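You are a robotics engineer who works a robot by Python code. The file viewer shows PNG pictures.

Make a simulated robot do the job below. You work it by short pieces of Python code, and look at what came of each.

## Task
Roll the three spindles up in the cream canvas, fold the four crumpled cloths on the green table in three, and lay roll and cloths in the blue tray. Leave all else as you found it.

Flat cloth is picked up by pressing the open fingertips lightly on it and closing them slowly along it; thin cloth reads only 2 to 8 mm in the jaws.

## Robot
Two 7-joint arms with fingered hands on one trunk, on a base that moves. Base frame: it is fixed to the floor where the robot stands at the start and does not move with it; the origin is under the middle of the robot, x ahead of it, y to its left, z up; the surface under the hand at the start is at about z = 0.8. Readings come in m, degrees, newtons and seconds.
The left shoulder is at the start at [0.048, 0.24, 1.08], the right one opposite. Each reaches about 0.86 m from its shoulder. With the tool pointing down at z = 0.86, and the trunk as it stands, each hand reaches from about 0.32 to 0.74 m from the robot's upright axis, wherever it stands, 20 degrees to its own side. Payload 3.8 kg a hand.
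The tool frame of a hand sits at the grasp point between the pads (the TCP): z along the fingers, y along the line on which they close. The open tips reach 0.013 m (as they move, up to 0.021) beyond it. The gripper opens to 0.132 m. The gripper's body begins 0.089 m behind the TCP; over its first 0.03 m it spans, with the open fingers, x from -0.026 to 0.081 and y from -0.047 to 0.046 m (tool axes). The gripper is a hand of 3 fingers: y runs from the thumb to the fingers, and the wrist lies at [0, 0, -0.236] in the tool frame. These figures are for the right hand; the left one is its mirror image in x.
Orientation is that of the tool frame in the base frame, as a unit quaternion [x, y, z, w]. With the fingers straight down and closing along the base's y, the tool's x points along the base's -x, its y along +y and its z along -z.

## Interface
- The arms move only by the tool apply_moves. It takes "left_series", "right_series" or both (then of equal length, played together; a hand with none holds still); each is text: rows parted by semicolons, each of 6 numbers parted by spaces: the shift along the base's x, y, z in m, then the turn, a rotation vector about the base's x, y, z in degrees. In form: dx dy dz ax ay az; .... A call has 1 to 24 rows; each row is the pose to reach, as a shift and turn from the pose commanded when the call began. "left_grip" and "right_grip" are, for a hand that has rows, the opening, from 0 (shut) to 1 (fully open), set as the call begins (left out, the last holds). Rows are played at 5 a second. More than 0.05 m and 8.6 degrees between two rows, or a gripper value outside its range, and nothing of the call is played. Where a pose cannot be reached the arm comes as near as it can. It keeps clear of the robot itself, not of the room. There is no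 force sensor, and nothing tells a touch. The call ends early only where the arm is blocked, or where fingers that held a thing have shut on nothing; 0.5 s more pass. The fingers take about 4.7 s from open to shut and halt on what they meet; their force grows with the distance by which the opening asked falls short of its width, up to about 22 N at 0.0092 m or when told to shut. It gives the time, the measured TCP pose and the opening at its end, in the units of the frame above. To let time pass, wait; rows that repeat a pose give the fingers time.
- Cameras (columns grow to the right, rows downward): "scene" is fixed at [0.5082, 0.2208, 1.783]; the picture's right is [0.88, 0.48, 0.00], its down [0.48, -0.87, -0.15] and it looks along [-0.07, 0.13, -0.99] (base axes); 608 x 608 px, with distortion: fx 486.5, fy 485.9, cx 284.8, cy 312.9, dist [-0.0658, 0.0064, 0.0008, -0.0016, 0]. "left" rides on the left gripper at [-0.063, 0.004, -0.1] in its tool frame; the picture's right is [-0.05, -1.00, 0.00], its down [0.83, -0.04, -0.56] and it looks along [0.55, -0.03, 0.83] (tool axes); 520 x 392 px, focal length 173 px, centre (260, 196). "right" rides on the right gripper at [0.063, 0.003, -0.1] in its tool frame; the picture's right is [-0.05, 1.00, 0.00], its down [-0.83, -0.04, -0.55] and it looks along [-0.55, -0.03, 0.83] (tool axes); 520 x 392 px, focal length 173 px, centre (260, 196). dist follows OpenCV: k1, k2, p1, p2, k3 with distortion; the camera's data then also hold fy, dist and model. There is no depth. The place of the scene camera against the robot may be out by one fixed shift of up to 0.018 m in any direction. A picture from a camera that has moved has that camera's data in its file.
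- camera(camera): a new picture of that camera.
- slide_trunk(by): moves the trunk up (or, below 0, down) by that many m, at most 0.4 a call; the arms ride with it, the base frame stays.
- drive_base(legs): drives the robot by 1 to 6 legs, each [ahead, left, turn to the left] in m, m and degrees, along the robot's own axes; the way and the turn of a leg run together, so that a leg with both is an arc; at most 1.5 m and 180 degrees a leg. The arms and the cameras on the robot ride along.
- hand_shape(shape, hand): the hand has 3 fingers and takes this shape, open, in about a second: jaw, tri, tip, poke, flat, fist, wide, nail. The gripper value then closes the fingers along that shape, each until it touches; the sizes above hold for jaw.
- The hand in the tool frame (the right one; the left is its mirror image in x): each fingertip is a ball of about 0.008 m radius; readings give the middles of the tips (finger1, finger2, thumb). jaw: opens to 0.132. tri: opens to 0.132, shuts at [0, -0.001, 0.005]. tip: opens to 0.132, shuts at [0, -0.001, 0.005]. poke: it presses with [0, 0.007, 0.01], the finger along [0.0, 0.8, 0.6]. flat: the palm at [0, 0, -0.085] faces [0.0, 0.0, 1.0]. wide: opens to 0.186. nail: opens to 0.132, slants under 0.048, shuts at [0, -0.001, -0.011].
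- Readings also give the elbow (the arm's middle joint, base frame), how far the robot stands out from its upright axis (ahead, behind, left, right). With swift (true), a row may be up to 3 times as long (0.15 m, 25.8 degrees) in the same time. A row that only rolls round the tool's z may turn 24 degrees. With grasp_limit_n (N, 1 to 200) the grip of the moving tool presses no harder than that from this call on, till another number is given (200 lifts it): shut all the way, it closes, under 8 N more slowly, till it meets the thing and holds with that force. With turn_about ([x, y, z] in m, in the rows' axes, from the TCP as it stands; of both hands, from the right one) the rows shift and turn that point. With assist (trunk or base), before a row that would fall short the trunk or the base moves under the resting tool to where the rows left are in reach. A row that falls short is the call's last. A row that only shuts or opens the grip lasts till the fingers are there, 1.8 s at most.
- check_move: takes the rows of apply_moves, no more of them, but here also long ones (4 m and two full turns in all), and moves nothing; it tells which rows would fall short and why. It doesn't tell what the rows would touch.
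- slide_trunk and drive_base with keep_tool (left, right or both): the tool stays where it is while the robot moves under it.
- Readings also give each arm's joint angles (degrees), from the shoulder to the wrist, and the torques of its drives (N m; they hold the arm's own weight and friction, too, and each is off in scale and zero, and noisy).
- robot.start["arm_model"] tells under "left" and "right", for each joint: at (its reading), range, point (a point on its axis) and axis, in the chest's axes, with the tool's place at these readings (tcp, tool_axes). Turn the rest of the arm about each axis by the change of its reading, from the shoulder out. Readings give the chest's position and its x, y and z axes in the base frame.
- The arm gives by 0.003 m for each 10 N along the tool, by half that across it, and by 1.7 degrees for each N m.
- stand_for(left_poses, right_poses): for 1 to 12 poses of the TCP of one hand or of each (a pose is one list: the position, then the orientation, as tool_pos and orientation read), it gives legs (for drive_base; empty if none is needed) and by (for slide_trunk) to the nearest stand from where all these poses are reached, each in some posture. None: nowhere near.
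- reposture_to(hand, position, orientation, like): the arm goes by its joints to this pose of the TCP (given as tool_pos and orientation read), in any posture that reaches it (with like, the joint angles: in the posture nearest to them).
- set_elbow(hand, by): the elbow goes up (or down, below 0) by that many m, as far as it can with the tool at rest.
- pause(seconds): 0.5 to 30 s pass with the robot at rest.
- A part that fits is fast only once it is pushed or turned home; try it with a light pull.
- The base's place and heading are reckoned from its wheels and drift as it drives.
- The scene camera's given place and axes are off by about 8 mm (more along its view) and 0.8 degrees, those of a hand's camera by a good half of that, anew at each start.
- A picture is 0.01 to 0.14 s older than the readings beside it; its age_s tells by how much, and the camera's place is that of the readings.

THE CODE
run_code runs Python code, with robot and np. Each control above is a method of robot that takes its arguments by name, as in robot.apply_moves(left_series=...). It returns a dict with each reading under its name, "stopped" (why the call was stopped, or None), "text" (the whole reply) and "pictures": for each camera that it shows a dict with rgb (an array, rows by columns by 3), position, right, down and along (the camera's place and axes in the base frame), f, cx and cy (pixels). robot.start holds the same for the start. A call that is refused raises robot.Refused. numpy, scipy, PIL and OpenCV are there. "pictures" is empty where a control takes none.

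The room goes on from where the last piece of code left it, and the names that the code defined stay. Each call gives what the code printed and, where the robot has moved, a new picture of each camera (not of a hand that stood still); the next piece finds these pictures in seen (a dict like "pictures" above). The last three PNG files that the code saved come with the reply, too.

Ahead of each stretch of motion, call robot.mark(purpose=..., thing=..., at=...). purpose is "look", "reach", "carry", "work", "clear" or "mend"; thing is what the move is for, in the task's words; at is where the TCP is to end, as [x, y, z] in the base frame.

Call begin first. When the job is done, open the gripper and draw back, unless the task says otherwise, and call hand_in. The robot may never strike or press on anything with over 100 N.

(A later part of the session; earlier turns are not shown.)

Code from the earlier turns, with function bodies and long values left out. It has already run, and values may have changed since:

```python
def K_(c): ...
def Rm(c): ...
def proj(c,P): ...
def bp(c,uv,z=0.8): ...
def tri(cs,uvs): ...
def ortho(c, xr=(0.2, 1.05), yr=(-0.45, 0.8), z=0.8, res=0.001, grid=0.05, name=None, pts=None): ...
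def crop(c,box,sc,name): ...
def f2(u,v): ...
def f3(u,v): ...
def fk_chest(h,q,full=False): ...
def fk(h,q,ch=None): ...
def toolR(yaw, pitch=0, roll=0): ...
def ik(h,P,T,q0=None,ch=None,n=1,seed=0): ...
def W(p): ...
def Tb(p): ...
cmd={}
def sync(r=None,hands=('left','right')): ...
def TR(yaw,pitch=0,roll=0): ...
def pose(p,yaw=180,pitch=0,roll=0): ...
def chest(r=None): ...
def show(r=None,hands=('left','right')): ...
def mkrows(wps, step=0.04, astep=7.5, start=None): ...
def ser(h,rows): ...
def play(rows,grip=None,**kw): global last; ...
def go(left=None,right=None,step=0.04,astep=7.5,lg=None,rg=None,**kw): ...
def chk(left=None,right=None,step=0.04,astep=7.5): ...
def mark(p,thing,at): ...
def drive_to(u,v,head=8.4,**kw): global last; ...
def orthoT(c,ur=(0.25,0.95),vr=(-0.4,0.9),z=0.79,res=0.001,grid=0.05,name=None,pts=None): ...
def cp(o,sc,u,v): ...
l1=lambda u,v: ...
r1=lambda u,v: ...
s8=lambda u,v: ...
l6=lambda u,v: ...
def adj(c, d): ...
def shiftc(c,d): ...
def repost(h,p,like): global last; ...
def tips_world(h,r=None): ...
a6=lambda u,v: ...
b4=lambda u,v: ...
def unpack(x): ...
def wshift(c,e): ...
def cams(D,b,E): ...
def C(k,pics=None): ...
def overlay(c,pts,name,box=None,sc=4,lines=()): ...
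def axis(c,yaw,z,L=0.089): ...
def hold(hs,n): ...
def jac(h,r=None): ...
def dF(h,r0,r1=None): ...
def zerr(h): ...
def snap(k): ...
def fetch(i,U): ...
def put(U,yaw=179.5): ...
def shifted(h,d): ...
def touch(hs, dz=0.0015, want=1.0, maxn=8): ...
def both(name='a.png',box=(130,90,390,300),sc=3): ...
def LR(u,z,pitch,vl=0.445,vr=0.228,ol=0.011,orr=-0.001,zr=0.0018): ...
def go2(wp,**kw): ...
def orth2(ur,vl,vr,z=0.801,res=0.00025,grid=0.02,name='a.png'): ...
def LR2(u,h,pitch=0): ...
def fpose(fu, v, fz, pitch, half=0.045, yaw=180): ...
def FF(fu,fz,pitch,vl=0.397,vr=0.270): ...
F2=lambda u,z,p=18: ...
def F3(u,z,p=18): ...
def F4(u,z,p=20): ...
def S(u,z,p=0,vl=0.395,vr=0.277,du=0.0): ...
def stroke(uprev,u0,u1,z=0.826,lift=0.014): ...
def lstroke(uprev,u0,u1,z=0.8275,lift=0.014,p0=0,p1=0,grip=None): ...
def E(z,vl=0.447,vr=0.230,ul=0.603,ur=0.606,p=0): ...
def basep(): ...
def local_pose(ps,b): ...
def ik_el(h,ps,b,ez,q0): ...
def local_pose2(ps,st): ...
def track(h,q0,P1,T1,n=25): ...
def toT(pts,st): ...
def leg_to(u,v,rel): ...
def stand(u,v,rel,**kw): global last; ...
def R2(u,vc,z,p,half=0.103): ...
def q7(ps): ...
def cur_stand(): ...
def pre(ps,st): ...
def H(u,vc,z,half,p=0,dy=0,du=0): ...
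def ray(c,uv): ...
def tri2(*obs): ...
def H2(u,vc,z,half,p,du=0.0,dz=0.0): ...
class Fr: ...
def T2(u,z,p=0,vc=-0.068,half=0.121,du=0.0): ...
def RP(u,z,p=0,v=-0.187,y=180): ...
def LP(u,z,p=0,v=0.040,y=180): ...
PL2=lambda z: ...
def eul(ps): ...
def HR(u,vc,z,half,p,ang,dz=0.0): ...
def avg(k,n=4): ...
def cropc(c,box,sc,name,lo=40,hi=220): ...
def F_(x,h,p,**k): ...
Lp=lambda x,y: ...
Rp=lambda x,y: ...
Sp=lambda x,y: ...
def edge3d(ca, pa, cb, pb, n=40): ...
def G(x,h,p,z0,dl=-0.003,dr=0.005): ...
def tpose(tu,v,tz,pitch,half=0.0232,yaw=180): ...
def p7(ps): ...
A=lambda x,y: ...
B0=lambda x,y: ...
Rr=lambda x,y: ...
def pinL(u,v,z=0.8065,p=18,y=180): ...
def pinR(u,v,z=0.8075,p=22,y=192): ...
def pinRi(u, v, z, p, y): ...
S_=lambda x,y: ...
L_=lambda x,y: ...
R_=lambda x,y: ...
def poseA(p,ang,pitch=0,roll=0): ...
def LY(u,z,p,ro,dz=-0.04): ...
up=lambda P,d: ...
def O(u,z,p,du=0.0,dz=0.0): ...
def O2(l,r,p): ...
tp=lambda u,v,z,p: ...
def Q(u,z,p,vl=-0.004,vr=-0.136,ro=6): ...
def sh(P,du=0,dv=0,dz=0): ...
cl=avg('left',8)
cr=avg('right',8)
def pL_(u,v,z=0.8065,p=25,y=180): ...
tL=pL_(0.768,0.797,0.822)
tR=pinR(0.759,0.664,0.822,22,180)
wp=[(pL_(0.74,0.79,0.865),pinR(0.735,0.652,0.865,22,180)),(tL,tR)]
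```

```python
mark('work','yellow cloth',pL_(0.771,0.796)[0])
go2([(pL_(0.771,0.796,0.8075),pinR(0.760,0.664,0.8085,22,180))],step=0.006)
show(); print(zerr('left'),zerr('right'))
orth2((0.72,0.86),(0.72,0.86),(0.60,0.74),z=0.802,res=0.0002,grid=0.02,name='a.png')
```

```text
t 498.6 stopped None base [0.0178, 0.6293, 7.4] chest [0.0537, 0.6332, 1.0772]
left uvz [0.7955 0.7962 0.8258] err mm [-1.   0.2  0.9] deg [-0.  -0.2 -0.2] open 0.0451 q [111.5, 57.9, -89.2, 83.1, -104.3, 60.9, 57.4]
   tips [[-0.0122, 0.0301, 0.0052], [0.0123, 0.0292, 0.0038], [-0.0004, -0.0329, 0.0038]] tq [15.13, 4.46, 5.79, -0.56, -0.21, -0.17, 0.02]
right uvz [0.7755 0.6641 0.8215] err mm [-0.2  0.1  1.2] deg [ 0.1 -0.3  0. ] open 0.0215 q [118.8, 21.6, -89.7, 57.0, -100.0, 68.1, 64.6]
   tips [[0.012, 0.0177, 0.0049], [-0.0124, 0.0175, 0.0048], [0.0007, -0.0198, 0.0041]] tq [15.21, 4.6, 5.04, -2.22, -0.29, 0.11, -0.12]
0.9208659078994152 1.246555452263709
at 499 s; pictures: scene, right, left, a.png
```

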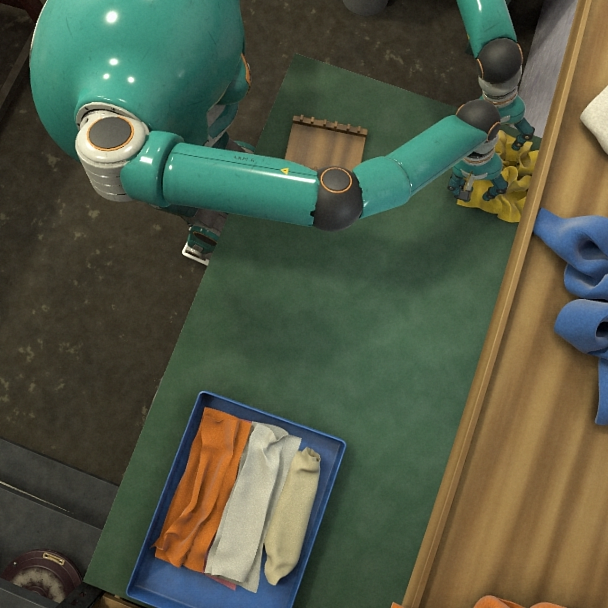

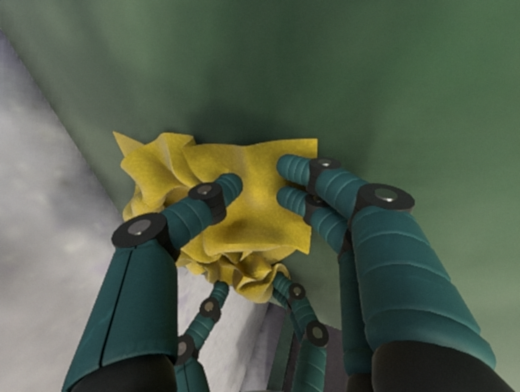

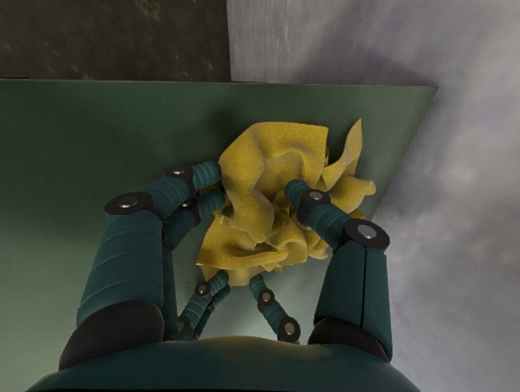

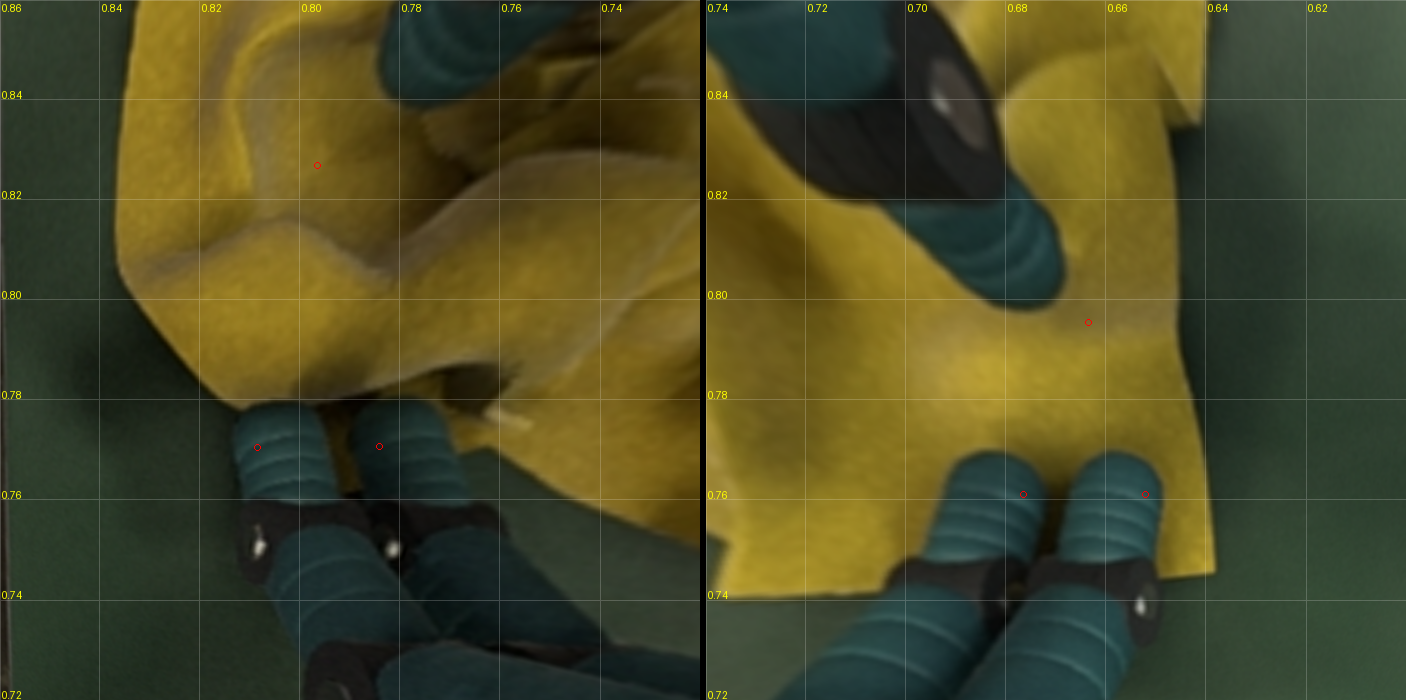

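```python
mark('work','yellow cloth',pL_(0.70,0.79)[0])
go2([(pL_(0.765,0.797,0.8063),pinR(0.756,0.657,0.8078,22,180)),(pL_(0.70,0.797,0.8063),pinR(0.70,0.585,0.8078,22,180))],step=[0.008,0.018])
show(); print(zerr('left'),zerr('right'))
both('a.png',box=(100,60,420,320),sc=2)
```

```text
t 500.5 stopped None base [0.0178, 0.6293, 7.4] chest [0.0538, 0.6333, 1.0773]
left uvz [0.7259 0.7967 0.8263] err mm [ 0.4 -0.3  2.6] deg [-0.1 -0.3 -0.2] open 0.0455 q [110.9, 65.9, -89.2, 102.7, -110.5, 63.9, 70.1]
   tips [[-0.0118, 0.0303, 0.0054], [0.0119, 0.0298, 0.0048], [-0.0004, -0.0329, 0.0038]] tq [11.71, 3.65, 4.62, 0.23, 0.38, 0.33, -0.03]
right uvz [0.7156 0.5857 0.8218] err mm [-0.1  0.7  2.2] deg [ 0.3 -0.3  0. ] open 0.0229 q [118.9, 41.0, -92.9, 89.0, -104.8, 67.6, 78.6]
   tips [[0.012, 0.0186, 0.0051], [-0.0125, 0.019, 0.0059], [0.0007, -0.0198, 0.0041]] tq [12.85, 3.97, 4.65, -1.33, 0.09, 0.75, -0.23]
2.62086590789945 2.24655545226371
at 501 s; pictures: scene, right, left, a.png
```

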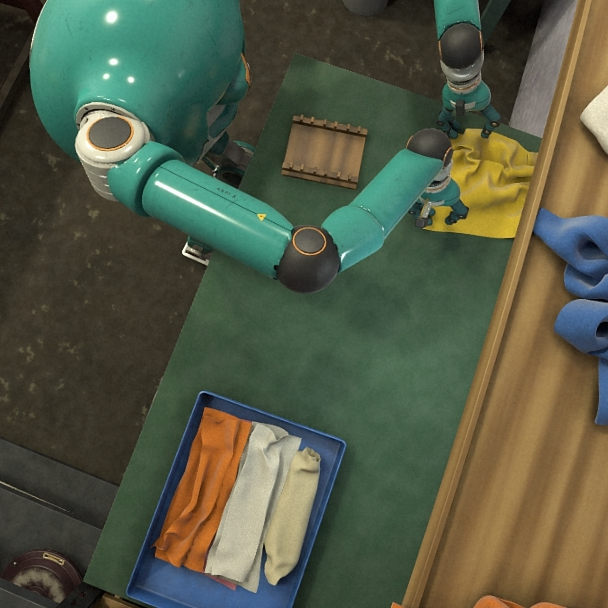

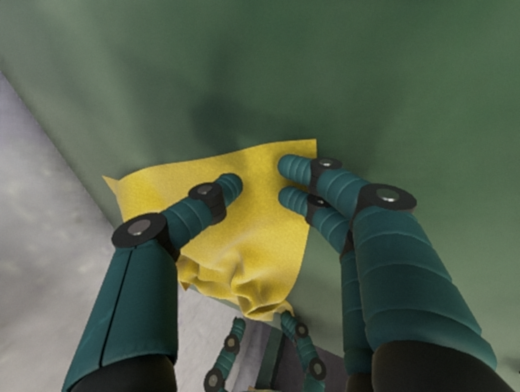

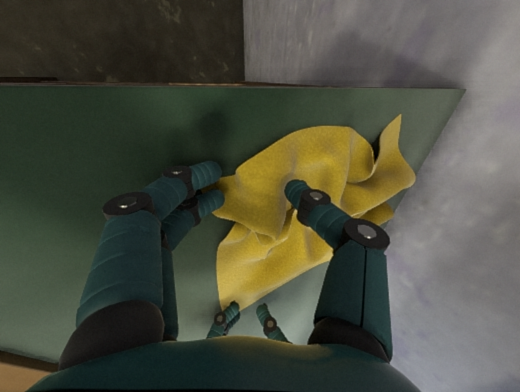

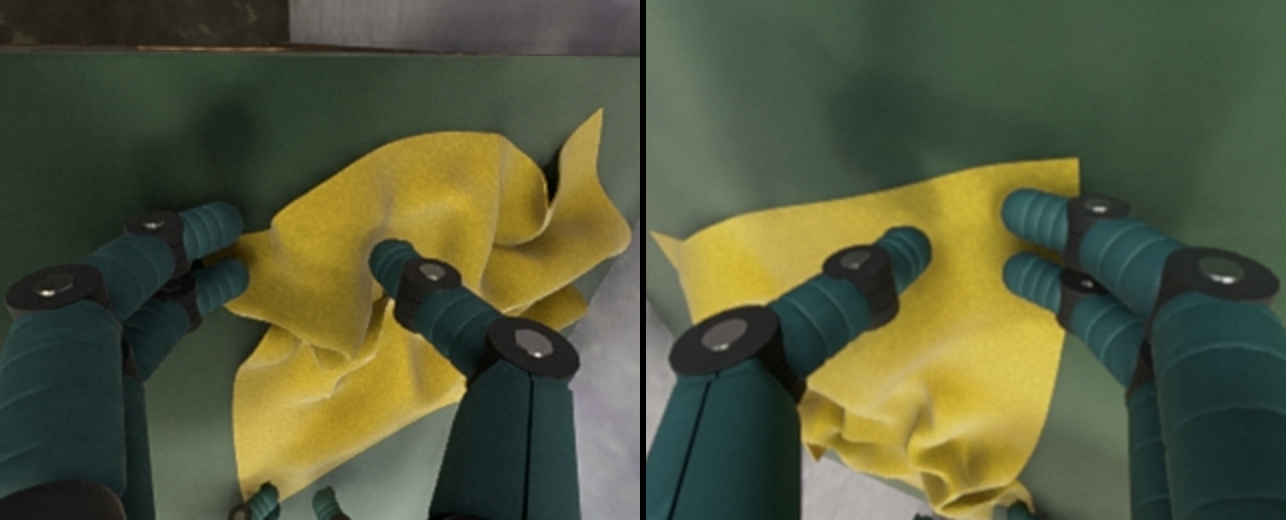

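```python
mark('work','yellow cloth',pL_(0.65,0.795)[0])
go2([(pL_(0.655,0.797,0.8066),pinR(0.655,0.540,0.808,22,180))],step=0.016)
show(); print(zerr('left'),zerr('right'))
both('a.png',box=(100,60,420,320),sc=2)
orthoT(avg('scene',3),(0.55,0.90),(0.45,0.88),z=0.80,res=0.0005,grid=0.05,name='c.png')
```

```text
t 501.8 stopped None base [0.0178, 0.6293, 7.4] chest [0.0536, 0.6332, 1.0776]
left uvz [0.6816 0.7969 0.8265] err mm [ 1.2 -0.1  2.5] deg [-0.2 -0.4 -0.1] open 0.0444 q [111.1, 69.9, -90.0, 113.3, -113.6, 65.7, 77.3]
   tips [[-0.0118, 0.0314, 0.0051], [0.0119, 0.0298, 0.0048], [-0.0004, -0.0329, 0.0038]] tq [10.4, 2.73, 4.05, 0.36, 0.52, 0.27, -0.05]
right uvz [0.671  0.5407 0.8222] err mm [0.2 0.7 2.4] deg [ 0.2 -0.3 -0.1] open 0.0215 q [118.2, 50.9, -93.6, 104.7, -108.3, 68.5, 84.9]
   tips [[0.0125, 0.0195, 0.0063], [-0.0119, 0.0189, 0.0055], [0.0007, -0.0198, 0.0041]] tq [11.66, 4.13, 4.55, -0.8, 0.1, 0.57, -0.12]
2.520865907899461 2.446555452263688
at 502 s; pictures: scene, right, left, a.png, c.png
```

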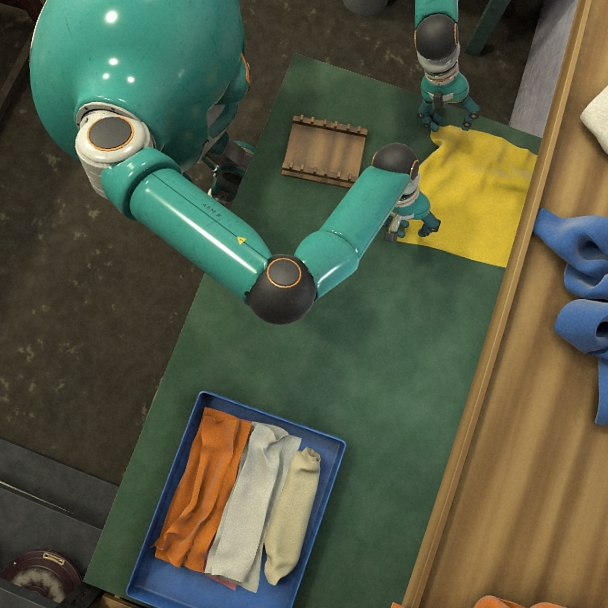

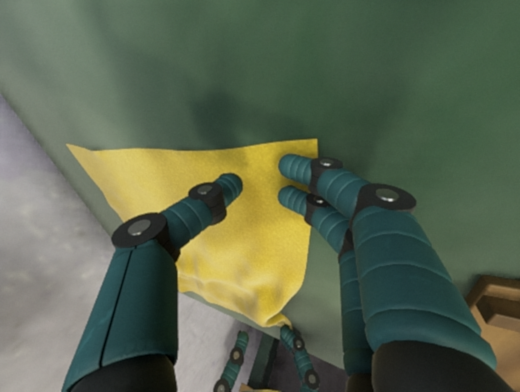

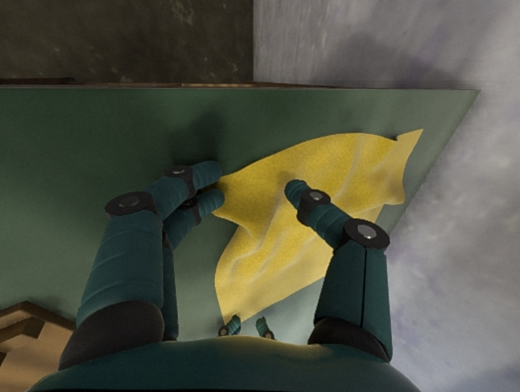

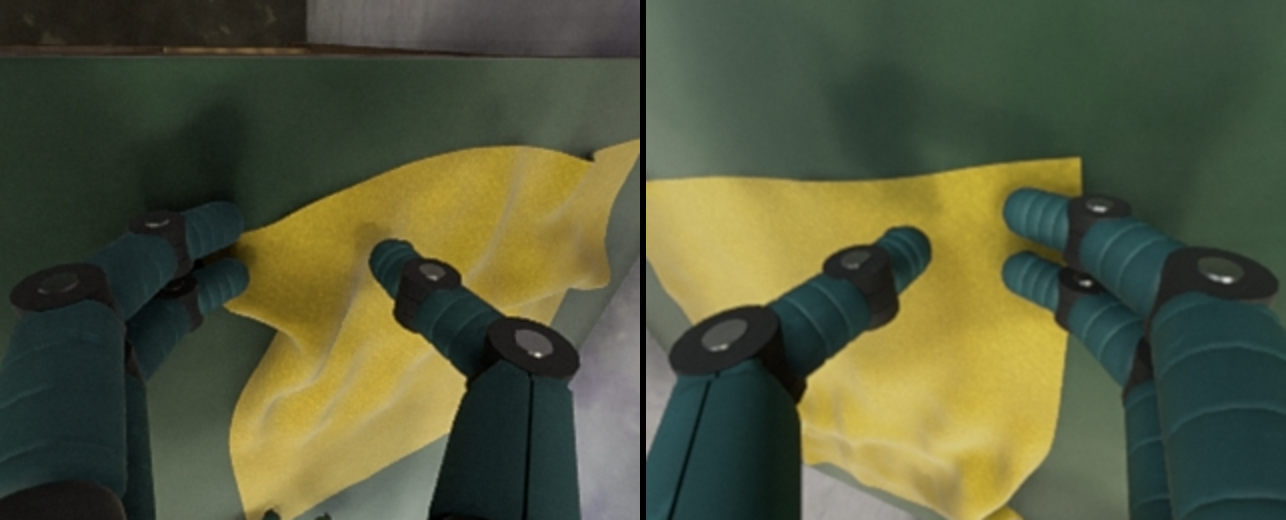

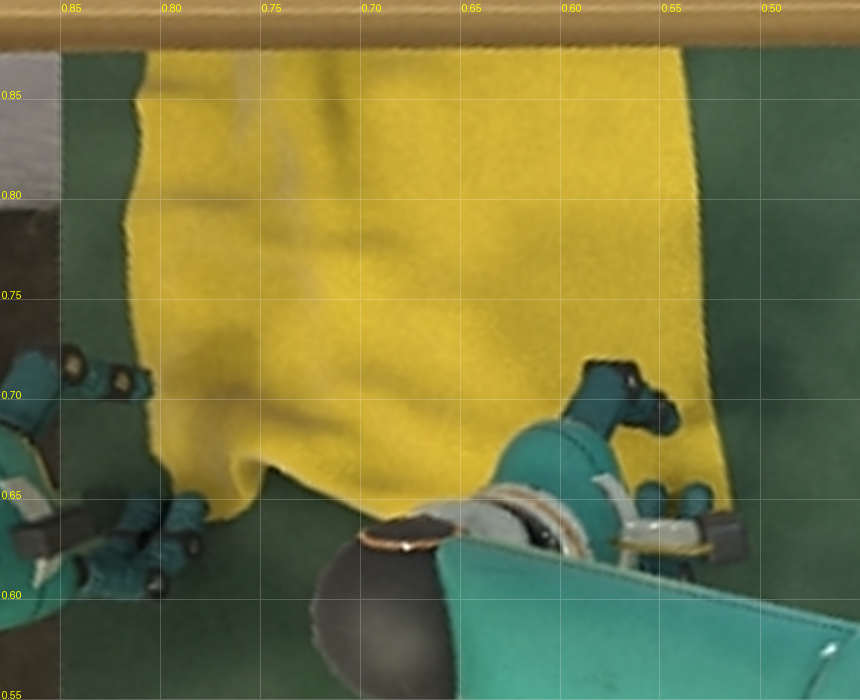

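```python
mark('work','yellow cloth',pL_(0.585,0.79)[0])
go2([(pL_(0.635,0.802,0.807),pinR(0.635,0.526,0.8084,22,180)),(pL_(0.585,0.792,0.8072),pinR(0.585,0.512,0.8086,22,180))],step=[0.012,0.016])
show(); print(zerr('left'),zerr('right'))
both('a.png',box=(60,60,460,320),sc=2)
orthoT(avg('scene',3),(0.53,0.90),(0.45,0.88),z=0.80,res=0.0005,grid=0.05,name='c.png')
```

```text
t 503.5 stopped None base [0.0178, 0.6293, 7.4] chest [0.0536, 0.6334, 1.078]
left uvz [0.6117 0.7919 0.8266] err mm [ 1.2 -0.1  2. ] deg [-0.1 -0.1 -0.2] open 0.0459 q [110.6, 73.6, -90.2, 128.6, -118.2, 70.5, 88.4]
   tips [[-0.0119, 0.0316, 0.0051], [0.0116, 0.0314, 0.0052], [-0.0004, -0.0329, 0.0038]] tq [9.85, 2.39, 4.05, 0.3, 0.4, 0.09, -0.02]
right uvz [0.6019 0.5126 0.8214] err mm [1.2 0.6 1. ] deg [ 0.1 -0.2  0. ] open 0.0229 q [117.9, 58.5, -94.6, 122.2, -113.0, 71.4, 95.1]
   tips [[0.013, 0.0201, 0.0055], [-0.0121, 0.0189, 0.0043], [0.0007, -0.0198, 0.0041]] tq [10.0, 2.79, 4.69, -0.16, 0.27, 0.43, -0.15]
2.020865907899405 1.046555452263731
at 504 s; pictures: scene, right, left, a.png, c.png
```

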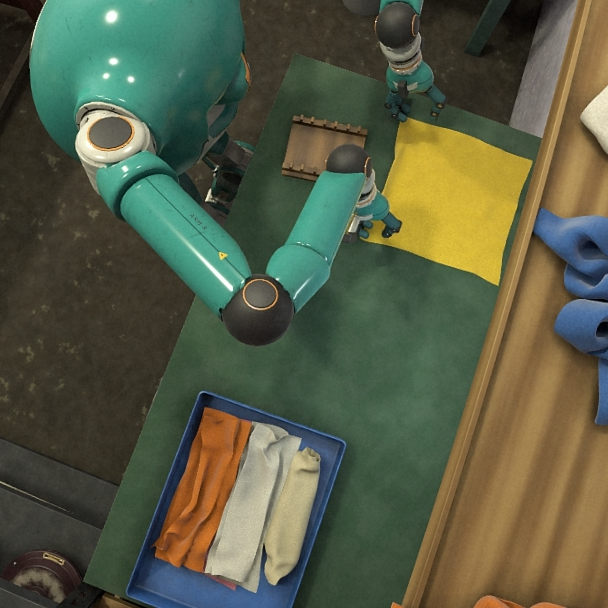

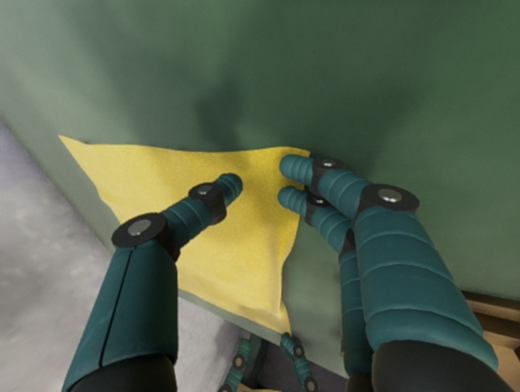

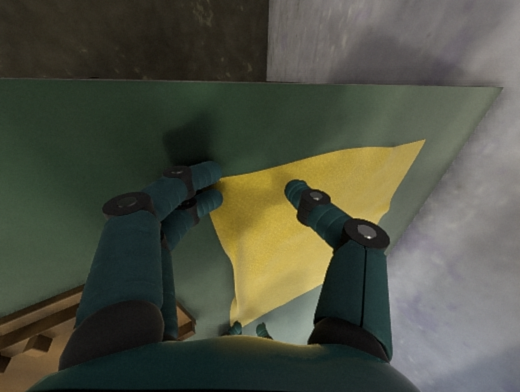

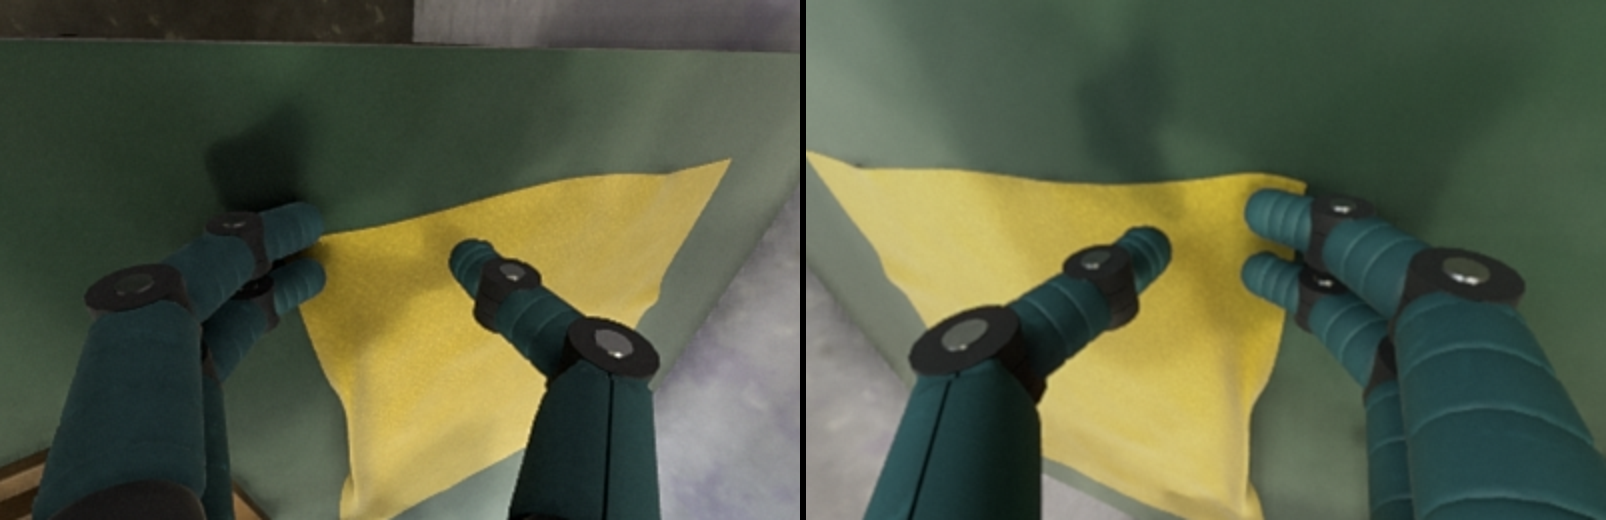

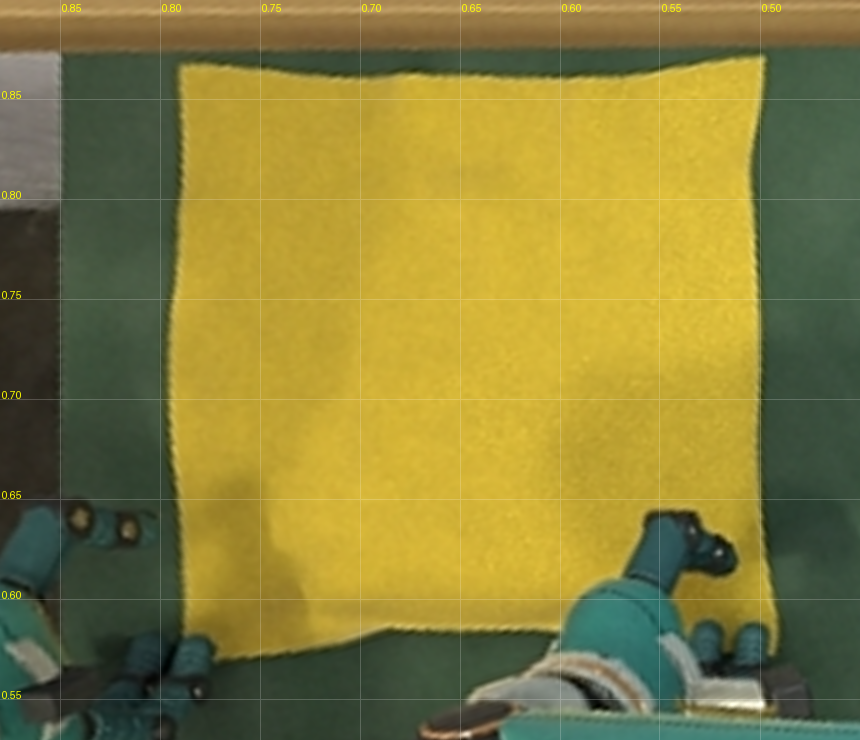

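```python
hL=pose([0.675,0.775,0.832],180,0); hR=pose([0.675,0.528,0.834],180,0)
mark('reach','yellow cloth',hL[0])
L0,R0=cmd['left'],cmd['right']
wp=[(up(L0,0.014),up(R0,0.014)),(pose([0.64,0.785,0.848],180,13),pose([0.636,0.52,0.846],180,12)),(hL,hR)]
go2(wp,step=[0.012,0.03,0.03],lg=0.24,rg=0.24)
show()
orth2((0.55,0.90),(0.68,0.84),(0.46,0.62),z=0.801,res=0.00035,grid=0.02,name='a.png')
```

```text
t 505.3 stopped None base [0.0178, 0.6293, 7.4] chest [0.0532, 0.6333, 1.0776]
left uvz [0.6743 0.7747 0.8327] err mm [-0.7 -0.3  0.7] deg [-0.1 -0.2 -0.2] open 0.0322 q [114.3, 58.9, -87.9, 89.1, -82.0, 78.5, 55.0]
   tips [[-0.012, 0.0238, 0.0055], [0.0114, 0.0245, 0.0049], [-0.0001, -0.025, 0.0042]] tq [15.14, 4.66, 6.15, -0.54, -0.09, -0.1, 0.11]
right uvz [0.6744 0.5282 0.8345] err mm [-0.6  0.2  0.5] deg [ 0.2 -0.   0. ] open 0.0303 q [118.5, 46.4, -90.2, 81.7, -79.7, 78.2, 58.4]
   tips [[0.0122, 0.0244, 0.0067], [-0.0123, 0.0237, 0.0059], [-0.0001, -0.0245, 0.0034]] tq [14.61, 3.92, 6.89, -2.52, -0.23, 0.11, -0.15]
at 505 s; pictures: scene, right, left, a.png
```

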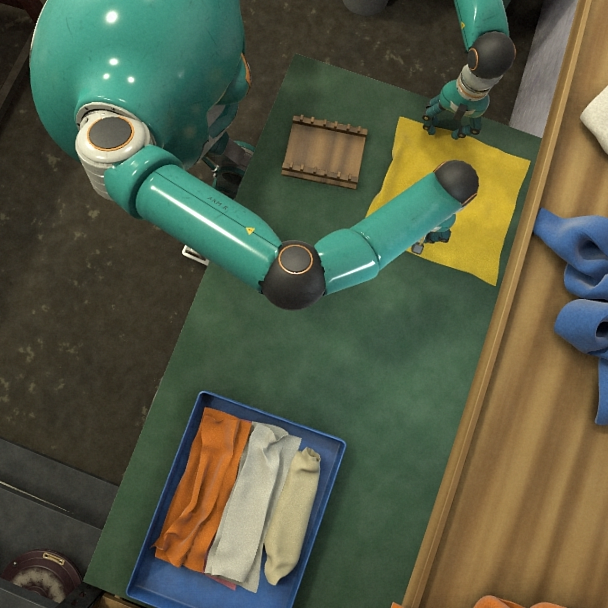

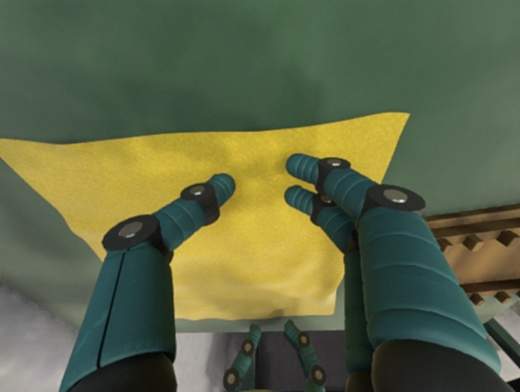

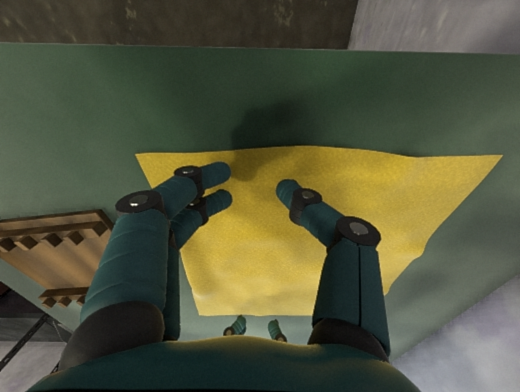

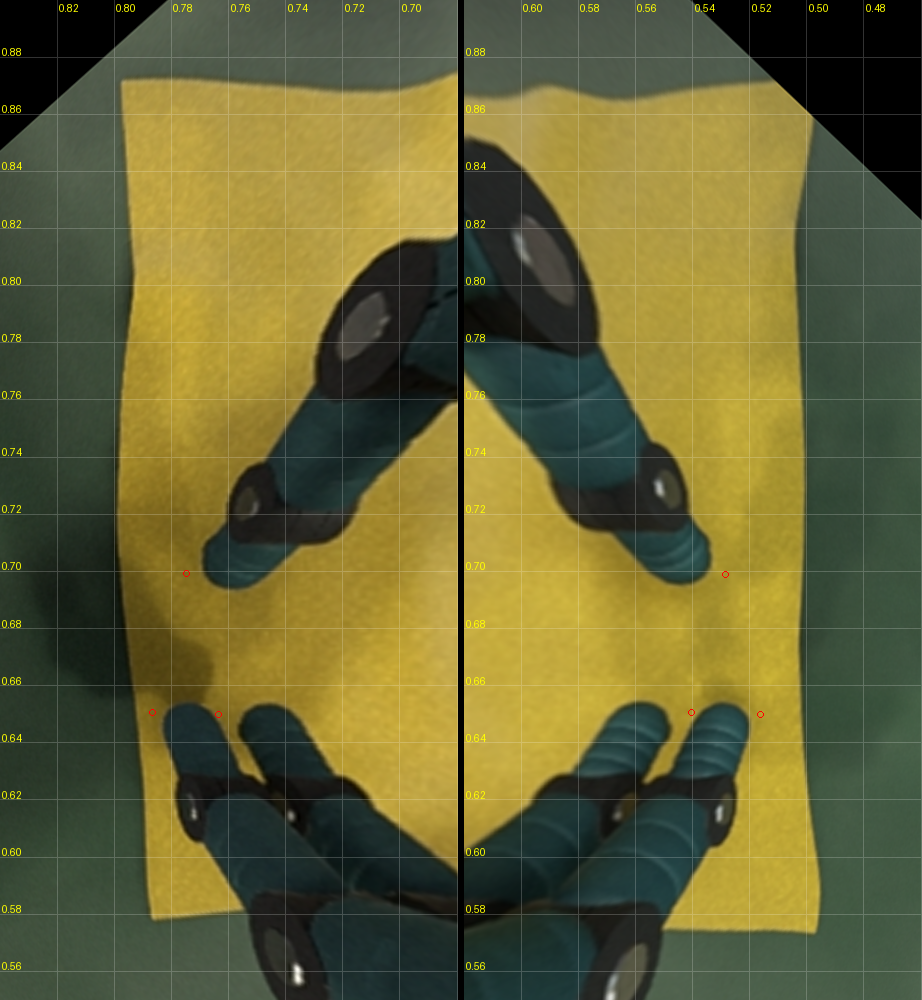

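```python
gL=pose([0.676,0.769,0.8125],180,0); gR=pose([0.674,0.527,0.8145],180,0)
mark('reach','yellow cloth',gL[0])
go2([(up(gL,0.005),up(gR,0.005)),(gL,gR)],step=[0.012,0.004])
print(zerr('left'),zerr('right')); show()
```

```text
2.2999999999999687 1.9000000000000128
t 506.4 stopped None base [0.0178, 0.6293, 7.4] chest [0.0531, 0.6332, 1.0777]
left uvz [0.6763 0.769  0.8148] err mm [ 0.3 -0.   2.3] deg [-0.1 -0.2 -0.2] open 0.0326 q [112.8, 57.2, -88.4, 88.0, -83.3, 77.0, 55.5]
   tips [[-0.012, 0.0243, 0.0052], [0.0114, 0.0245, 0.0049], [-0.0001, -0.025, 0.0042]] tq [13.83, 2.83, 5.02, -0.68, -0.03, -0.2, 0.03]
right uvz [0.6741 0.5272 0.8164] err mm [0.1 0.2 1.9] deg [ 0.2 -0.   0. ] open 0.0311 q [116.8, 45.9, -90.7, 81.5, -80.9, 76.7, 58.4]
   tips [[0.0119, 0.0246, 0.0049], [-0.0116, 0.0226, 0.0047], [-0.0001, -0.0245, 0.0034]] tq [13.61, 3.71, 5.64, -1.85, -0.22, -0.16, -0.08]
at 506 s; pictures: scene, right, left
```

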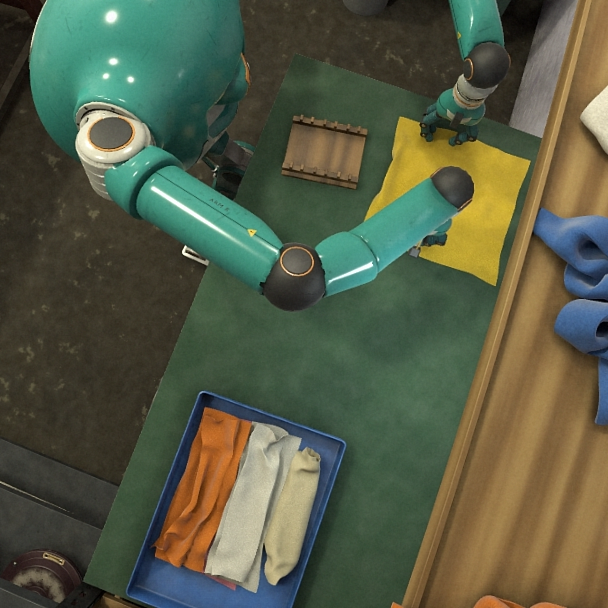

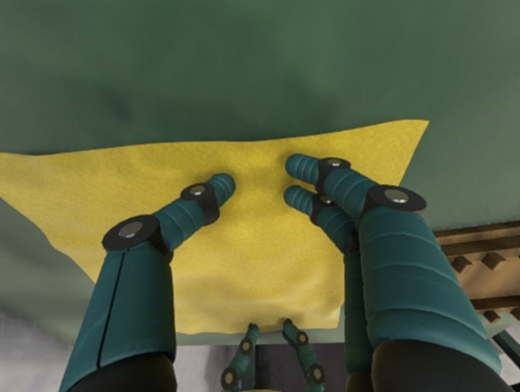

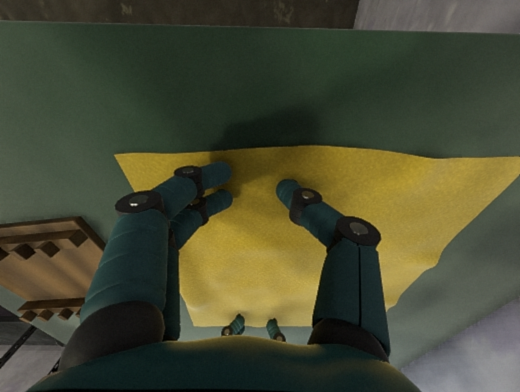

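```python
mark('work','yellow cloth',gL[0])
play({'left':[up(gL,0.0008)]*10,'right':[up(gR,0.0005)]*10},{'left':0,'right':0},grasp_limit_n=7)
show(); both('a.png')
```

```text
t 510.3 stopped None base [0.0178, 0.6293, 7.4] chest [0.0532, 0.6332, 1.0776]
left uvz [0.6757 0.768  0.8161] err mm [-0.3 -1.   2.8] deg [-0.2 -0.3 -0.2] open 0.0 q [112.9, 57.3, -88.2, 88.2, -83.1, 77.1, 55.5]
   tips [[-0.0118, 0.0028, 0.0036], [0.0121, 0.0074, 0.0065], [-0.0003, -0.0055, 0.0052]] tq [13.66, 4.26, 4.7, -0.8, -0.3, -0.04, 0.05]
right uvz [0.6743 0.528  0.8172] err mm [0.3 1.  2.2] deg [ 0.2 -0.1  0. ] open 0.0 q [116.9, 45.9, -90.7, 81.7, -81.0, 76.6, 58.6]
   tips [[0.0113, 0.0064, 0.0057], [-0.0121, 0.0091, 0.0053], [-0.0001, -0.0061, 0.0049]] tq [13.21, 4.17, 5.45, -1.5, -0.19, 0.22, -0.07]
at 510 s; pictures: scene, right, left, a.png
```

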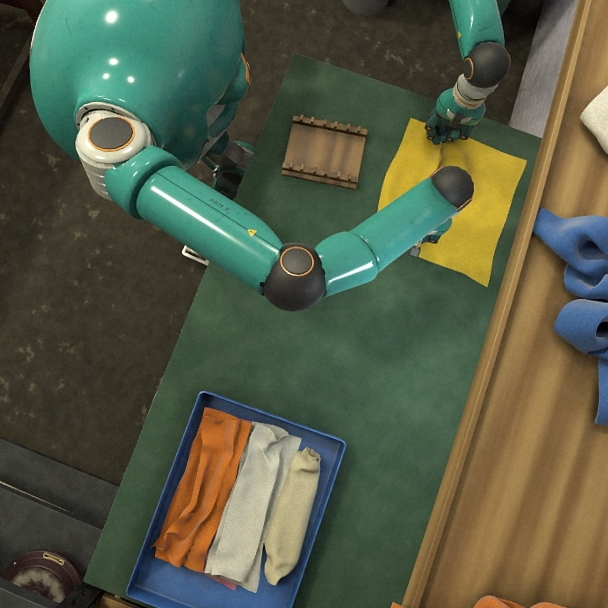

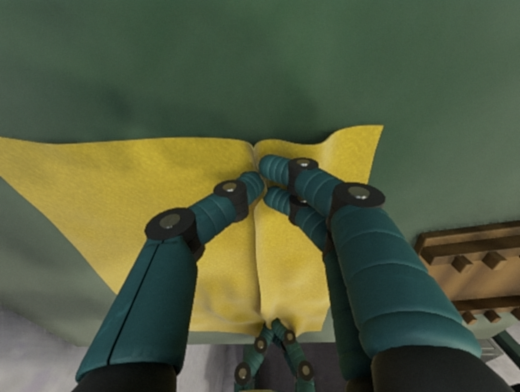

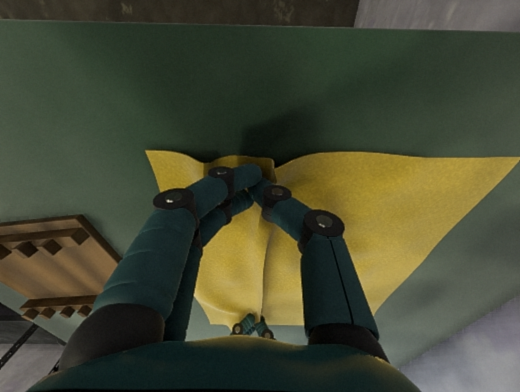

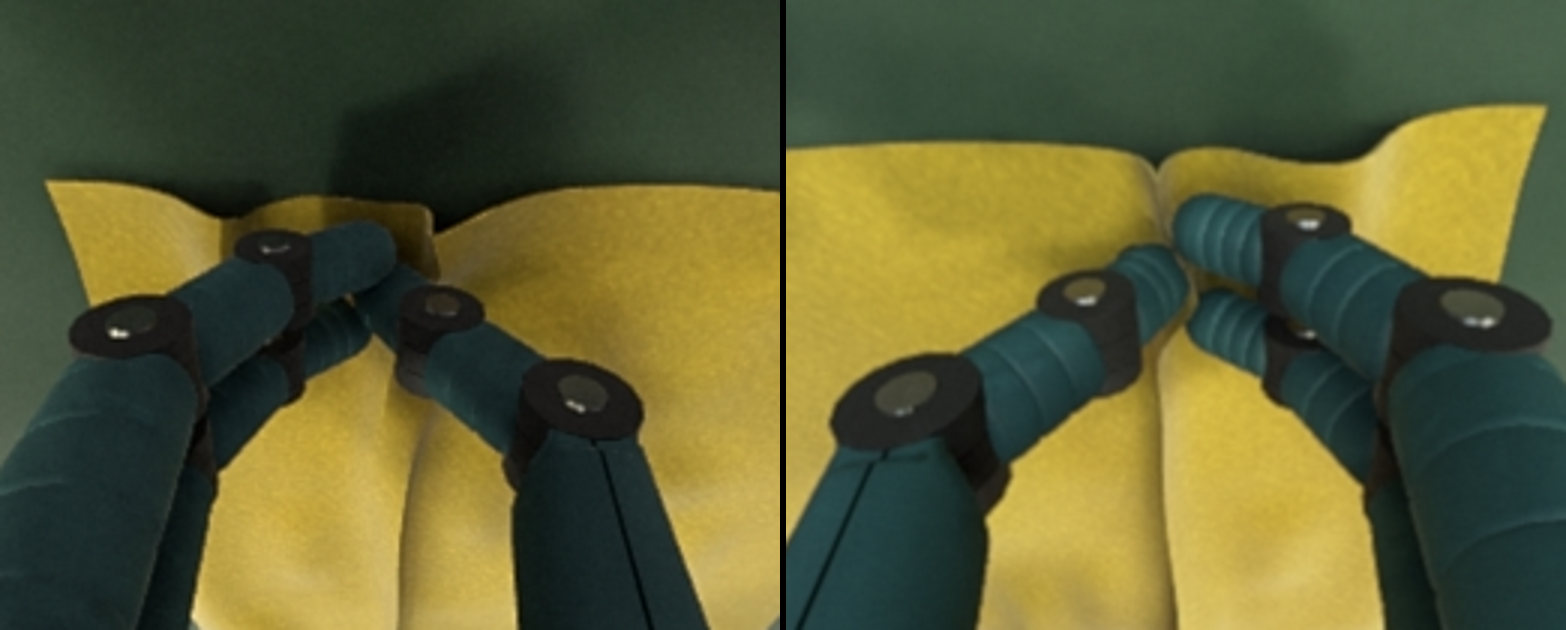

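```python
mark('mend','yellow cloth',up(gL,0.014)[0])
play({'left':[up(gL,0.006),up(gL,0.013)]},{},grasp_limit_n=7)
show(hands=('left',)); both('b.png')
```

```text
t 511.1 stopped None base [0.0178, 0.6293, 7.4] chest [0.0535, 0.6333, 1.0775]
left uvz [0.6757 0.7687 0.8257] err mm [-0.3 -0.3  0.2] deg [-0.  -0.3 -0.2] open 0.0 q [113.7, 57.7, -87.8, 88.4, -82.6, 78.1, 55.5]
   tips [[-0.0118, 0.0028, 0.0036], [0.0121, 0.0065, 0.0067], [-0.0003, -0.0055, 0.0052]] tq [16.27, 4.19, 6.14, -1.1, -0.08, 0.29, 0.04]
at 511 s; pictures: scene, left, b.png
```

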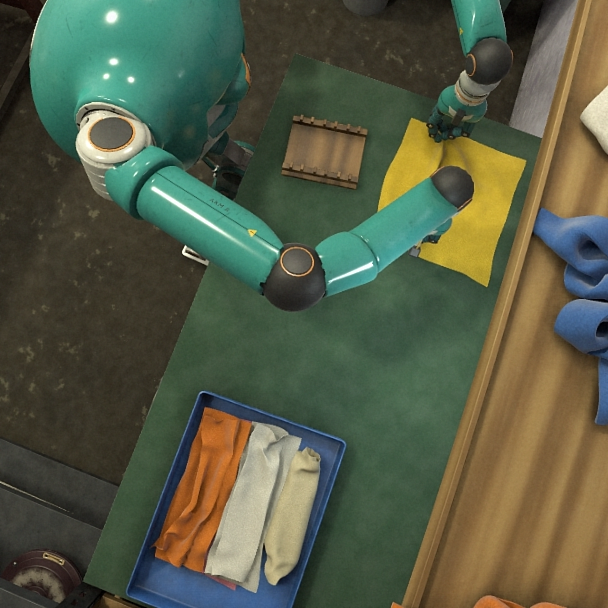

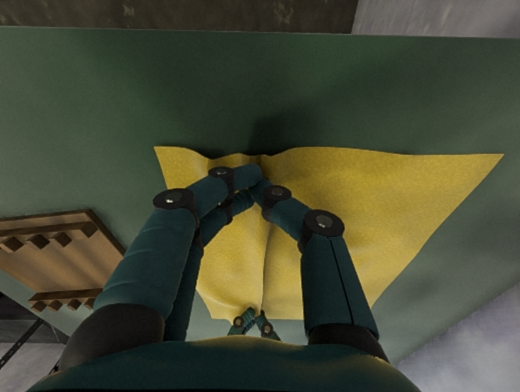

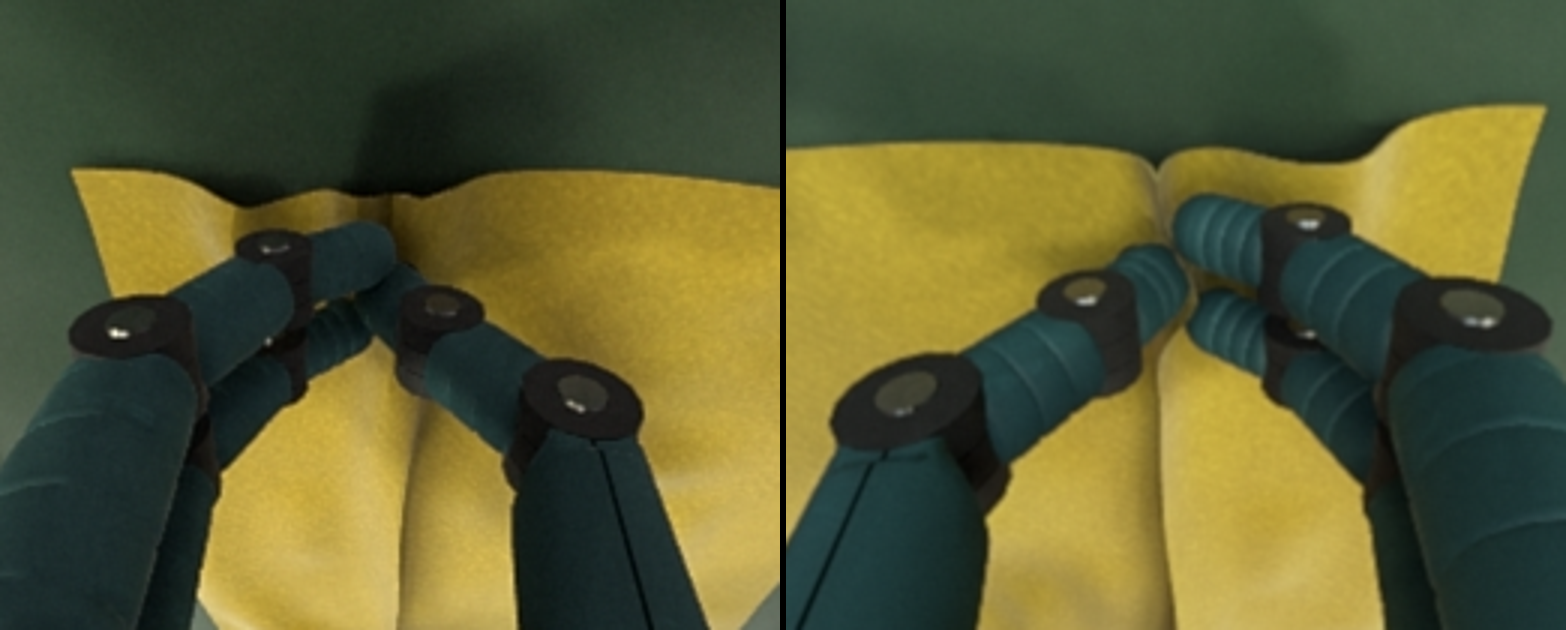

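```python
gL=pose([0.682,0.769,0.8143],180,0)
play({'left':[up(gL,0.012)]*4},{'left':0.22},grasp_limit_n=12)
show(hands=('left',))
c=snap('left')
orthoT(c,(0.58,0.76),(0.68,0.84),z=0.803,res=0.0002,grid=0.02,name='a.png',pts=Tb(tips_world('left')))
```

```text
t 512.0 stopped None base [0.0178, 0.6293, 7.4] chest [0.0535, 0.6334, 1.0775]
left uvz [0.6815 0.7695 0.8262] err mm [-0.5  0.5 -0.1] deg [-0.  -0.2 -0.2] open 0.0292 q [113.7, 57.1, -87.7, 86.7, -82.4, 78.4, 54.4]
   tips [[-0.0116, 0.0216, 0.0049], [0.012, 0.0228, 0.0056], [-0.0005, -0.0244, 0.0044]] tq [15.85, 4.71, 6.36, -0.4, -0.03, -0.03, 0.08]
at 512 s; pictures: scene, left, a.png
```

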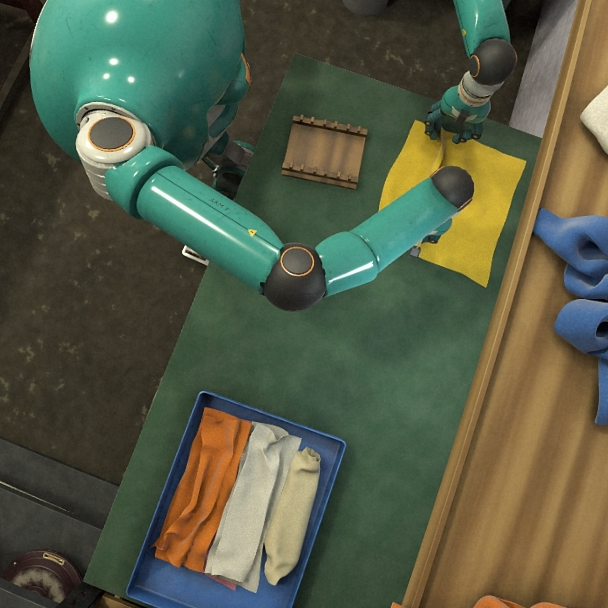

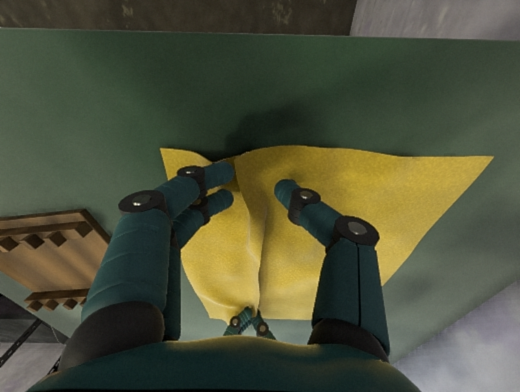

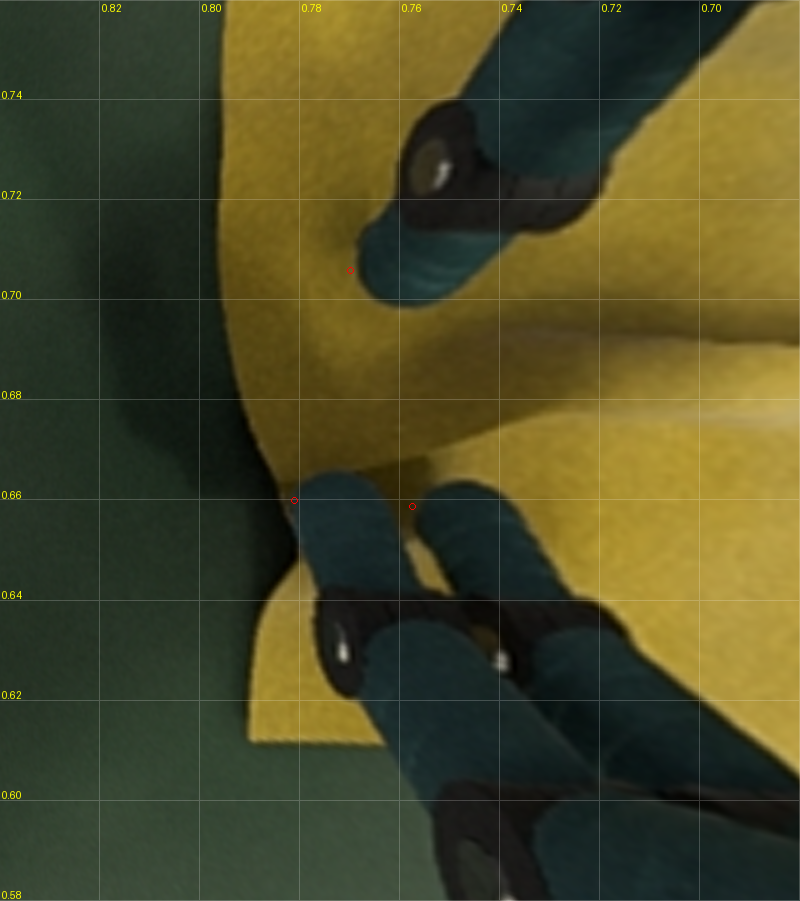

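```python
gL=pose([0.670,0.767,0.8143],180,0)
mark('mend','yellow cloth',gL[0])
go(left=[pose([0.672,0.767,0.830],180,0),up(gL,0.006),gL],step=[0.012,0.008,0.004])
print(zerr('left'))
c=snap('left')
orthoT(c,(0.58,0.76),(0.68,0.84),z=0.803,res=0.0002,grid=0.02,name='a.png',pts=Tb(tips_world('left')))
```

```text
0.8000000000000229
at 513 s; pictures: scene, left, a.png
```

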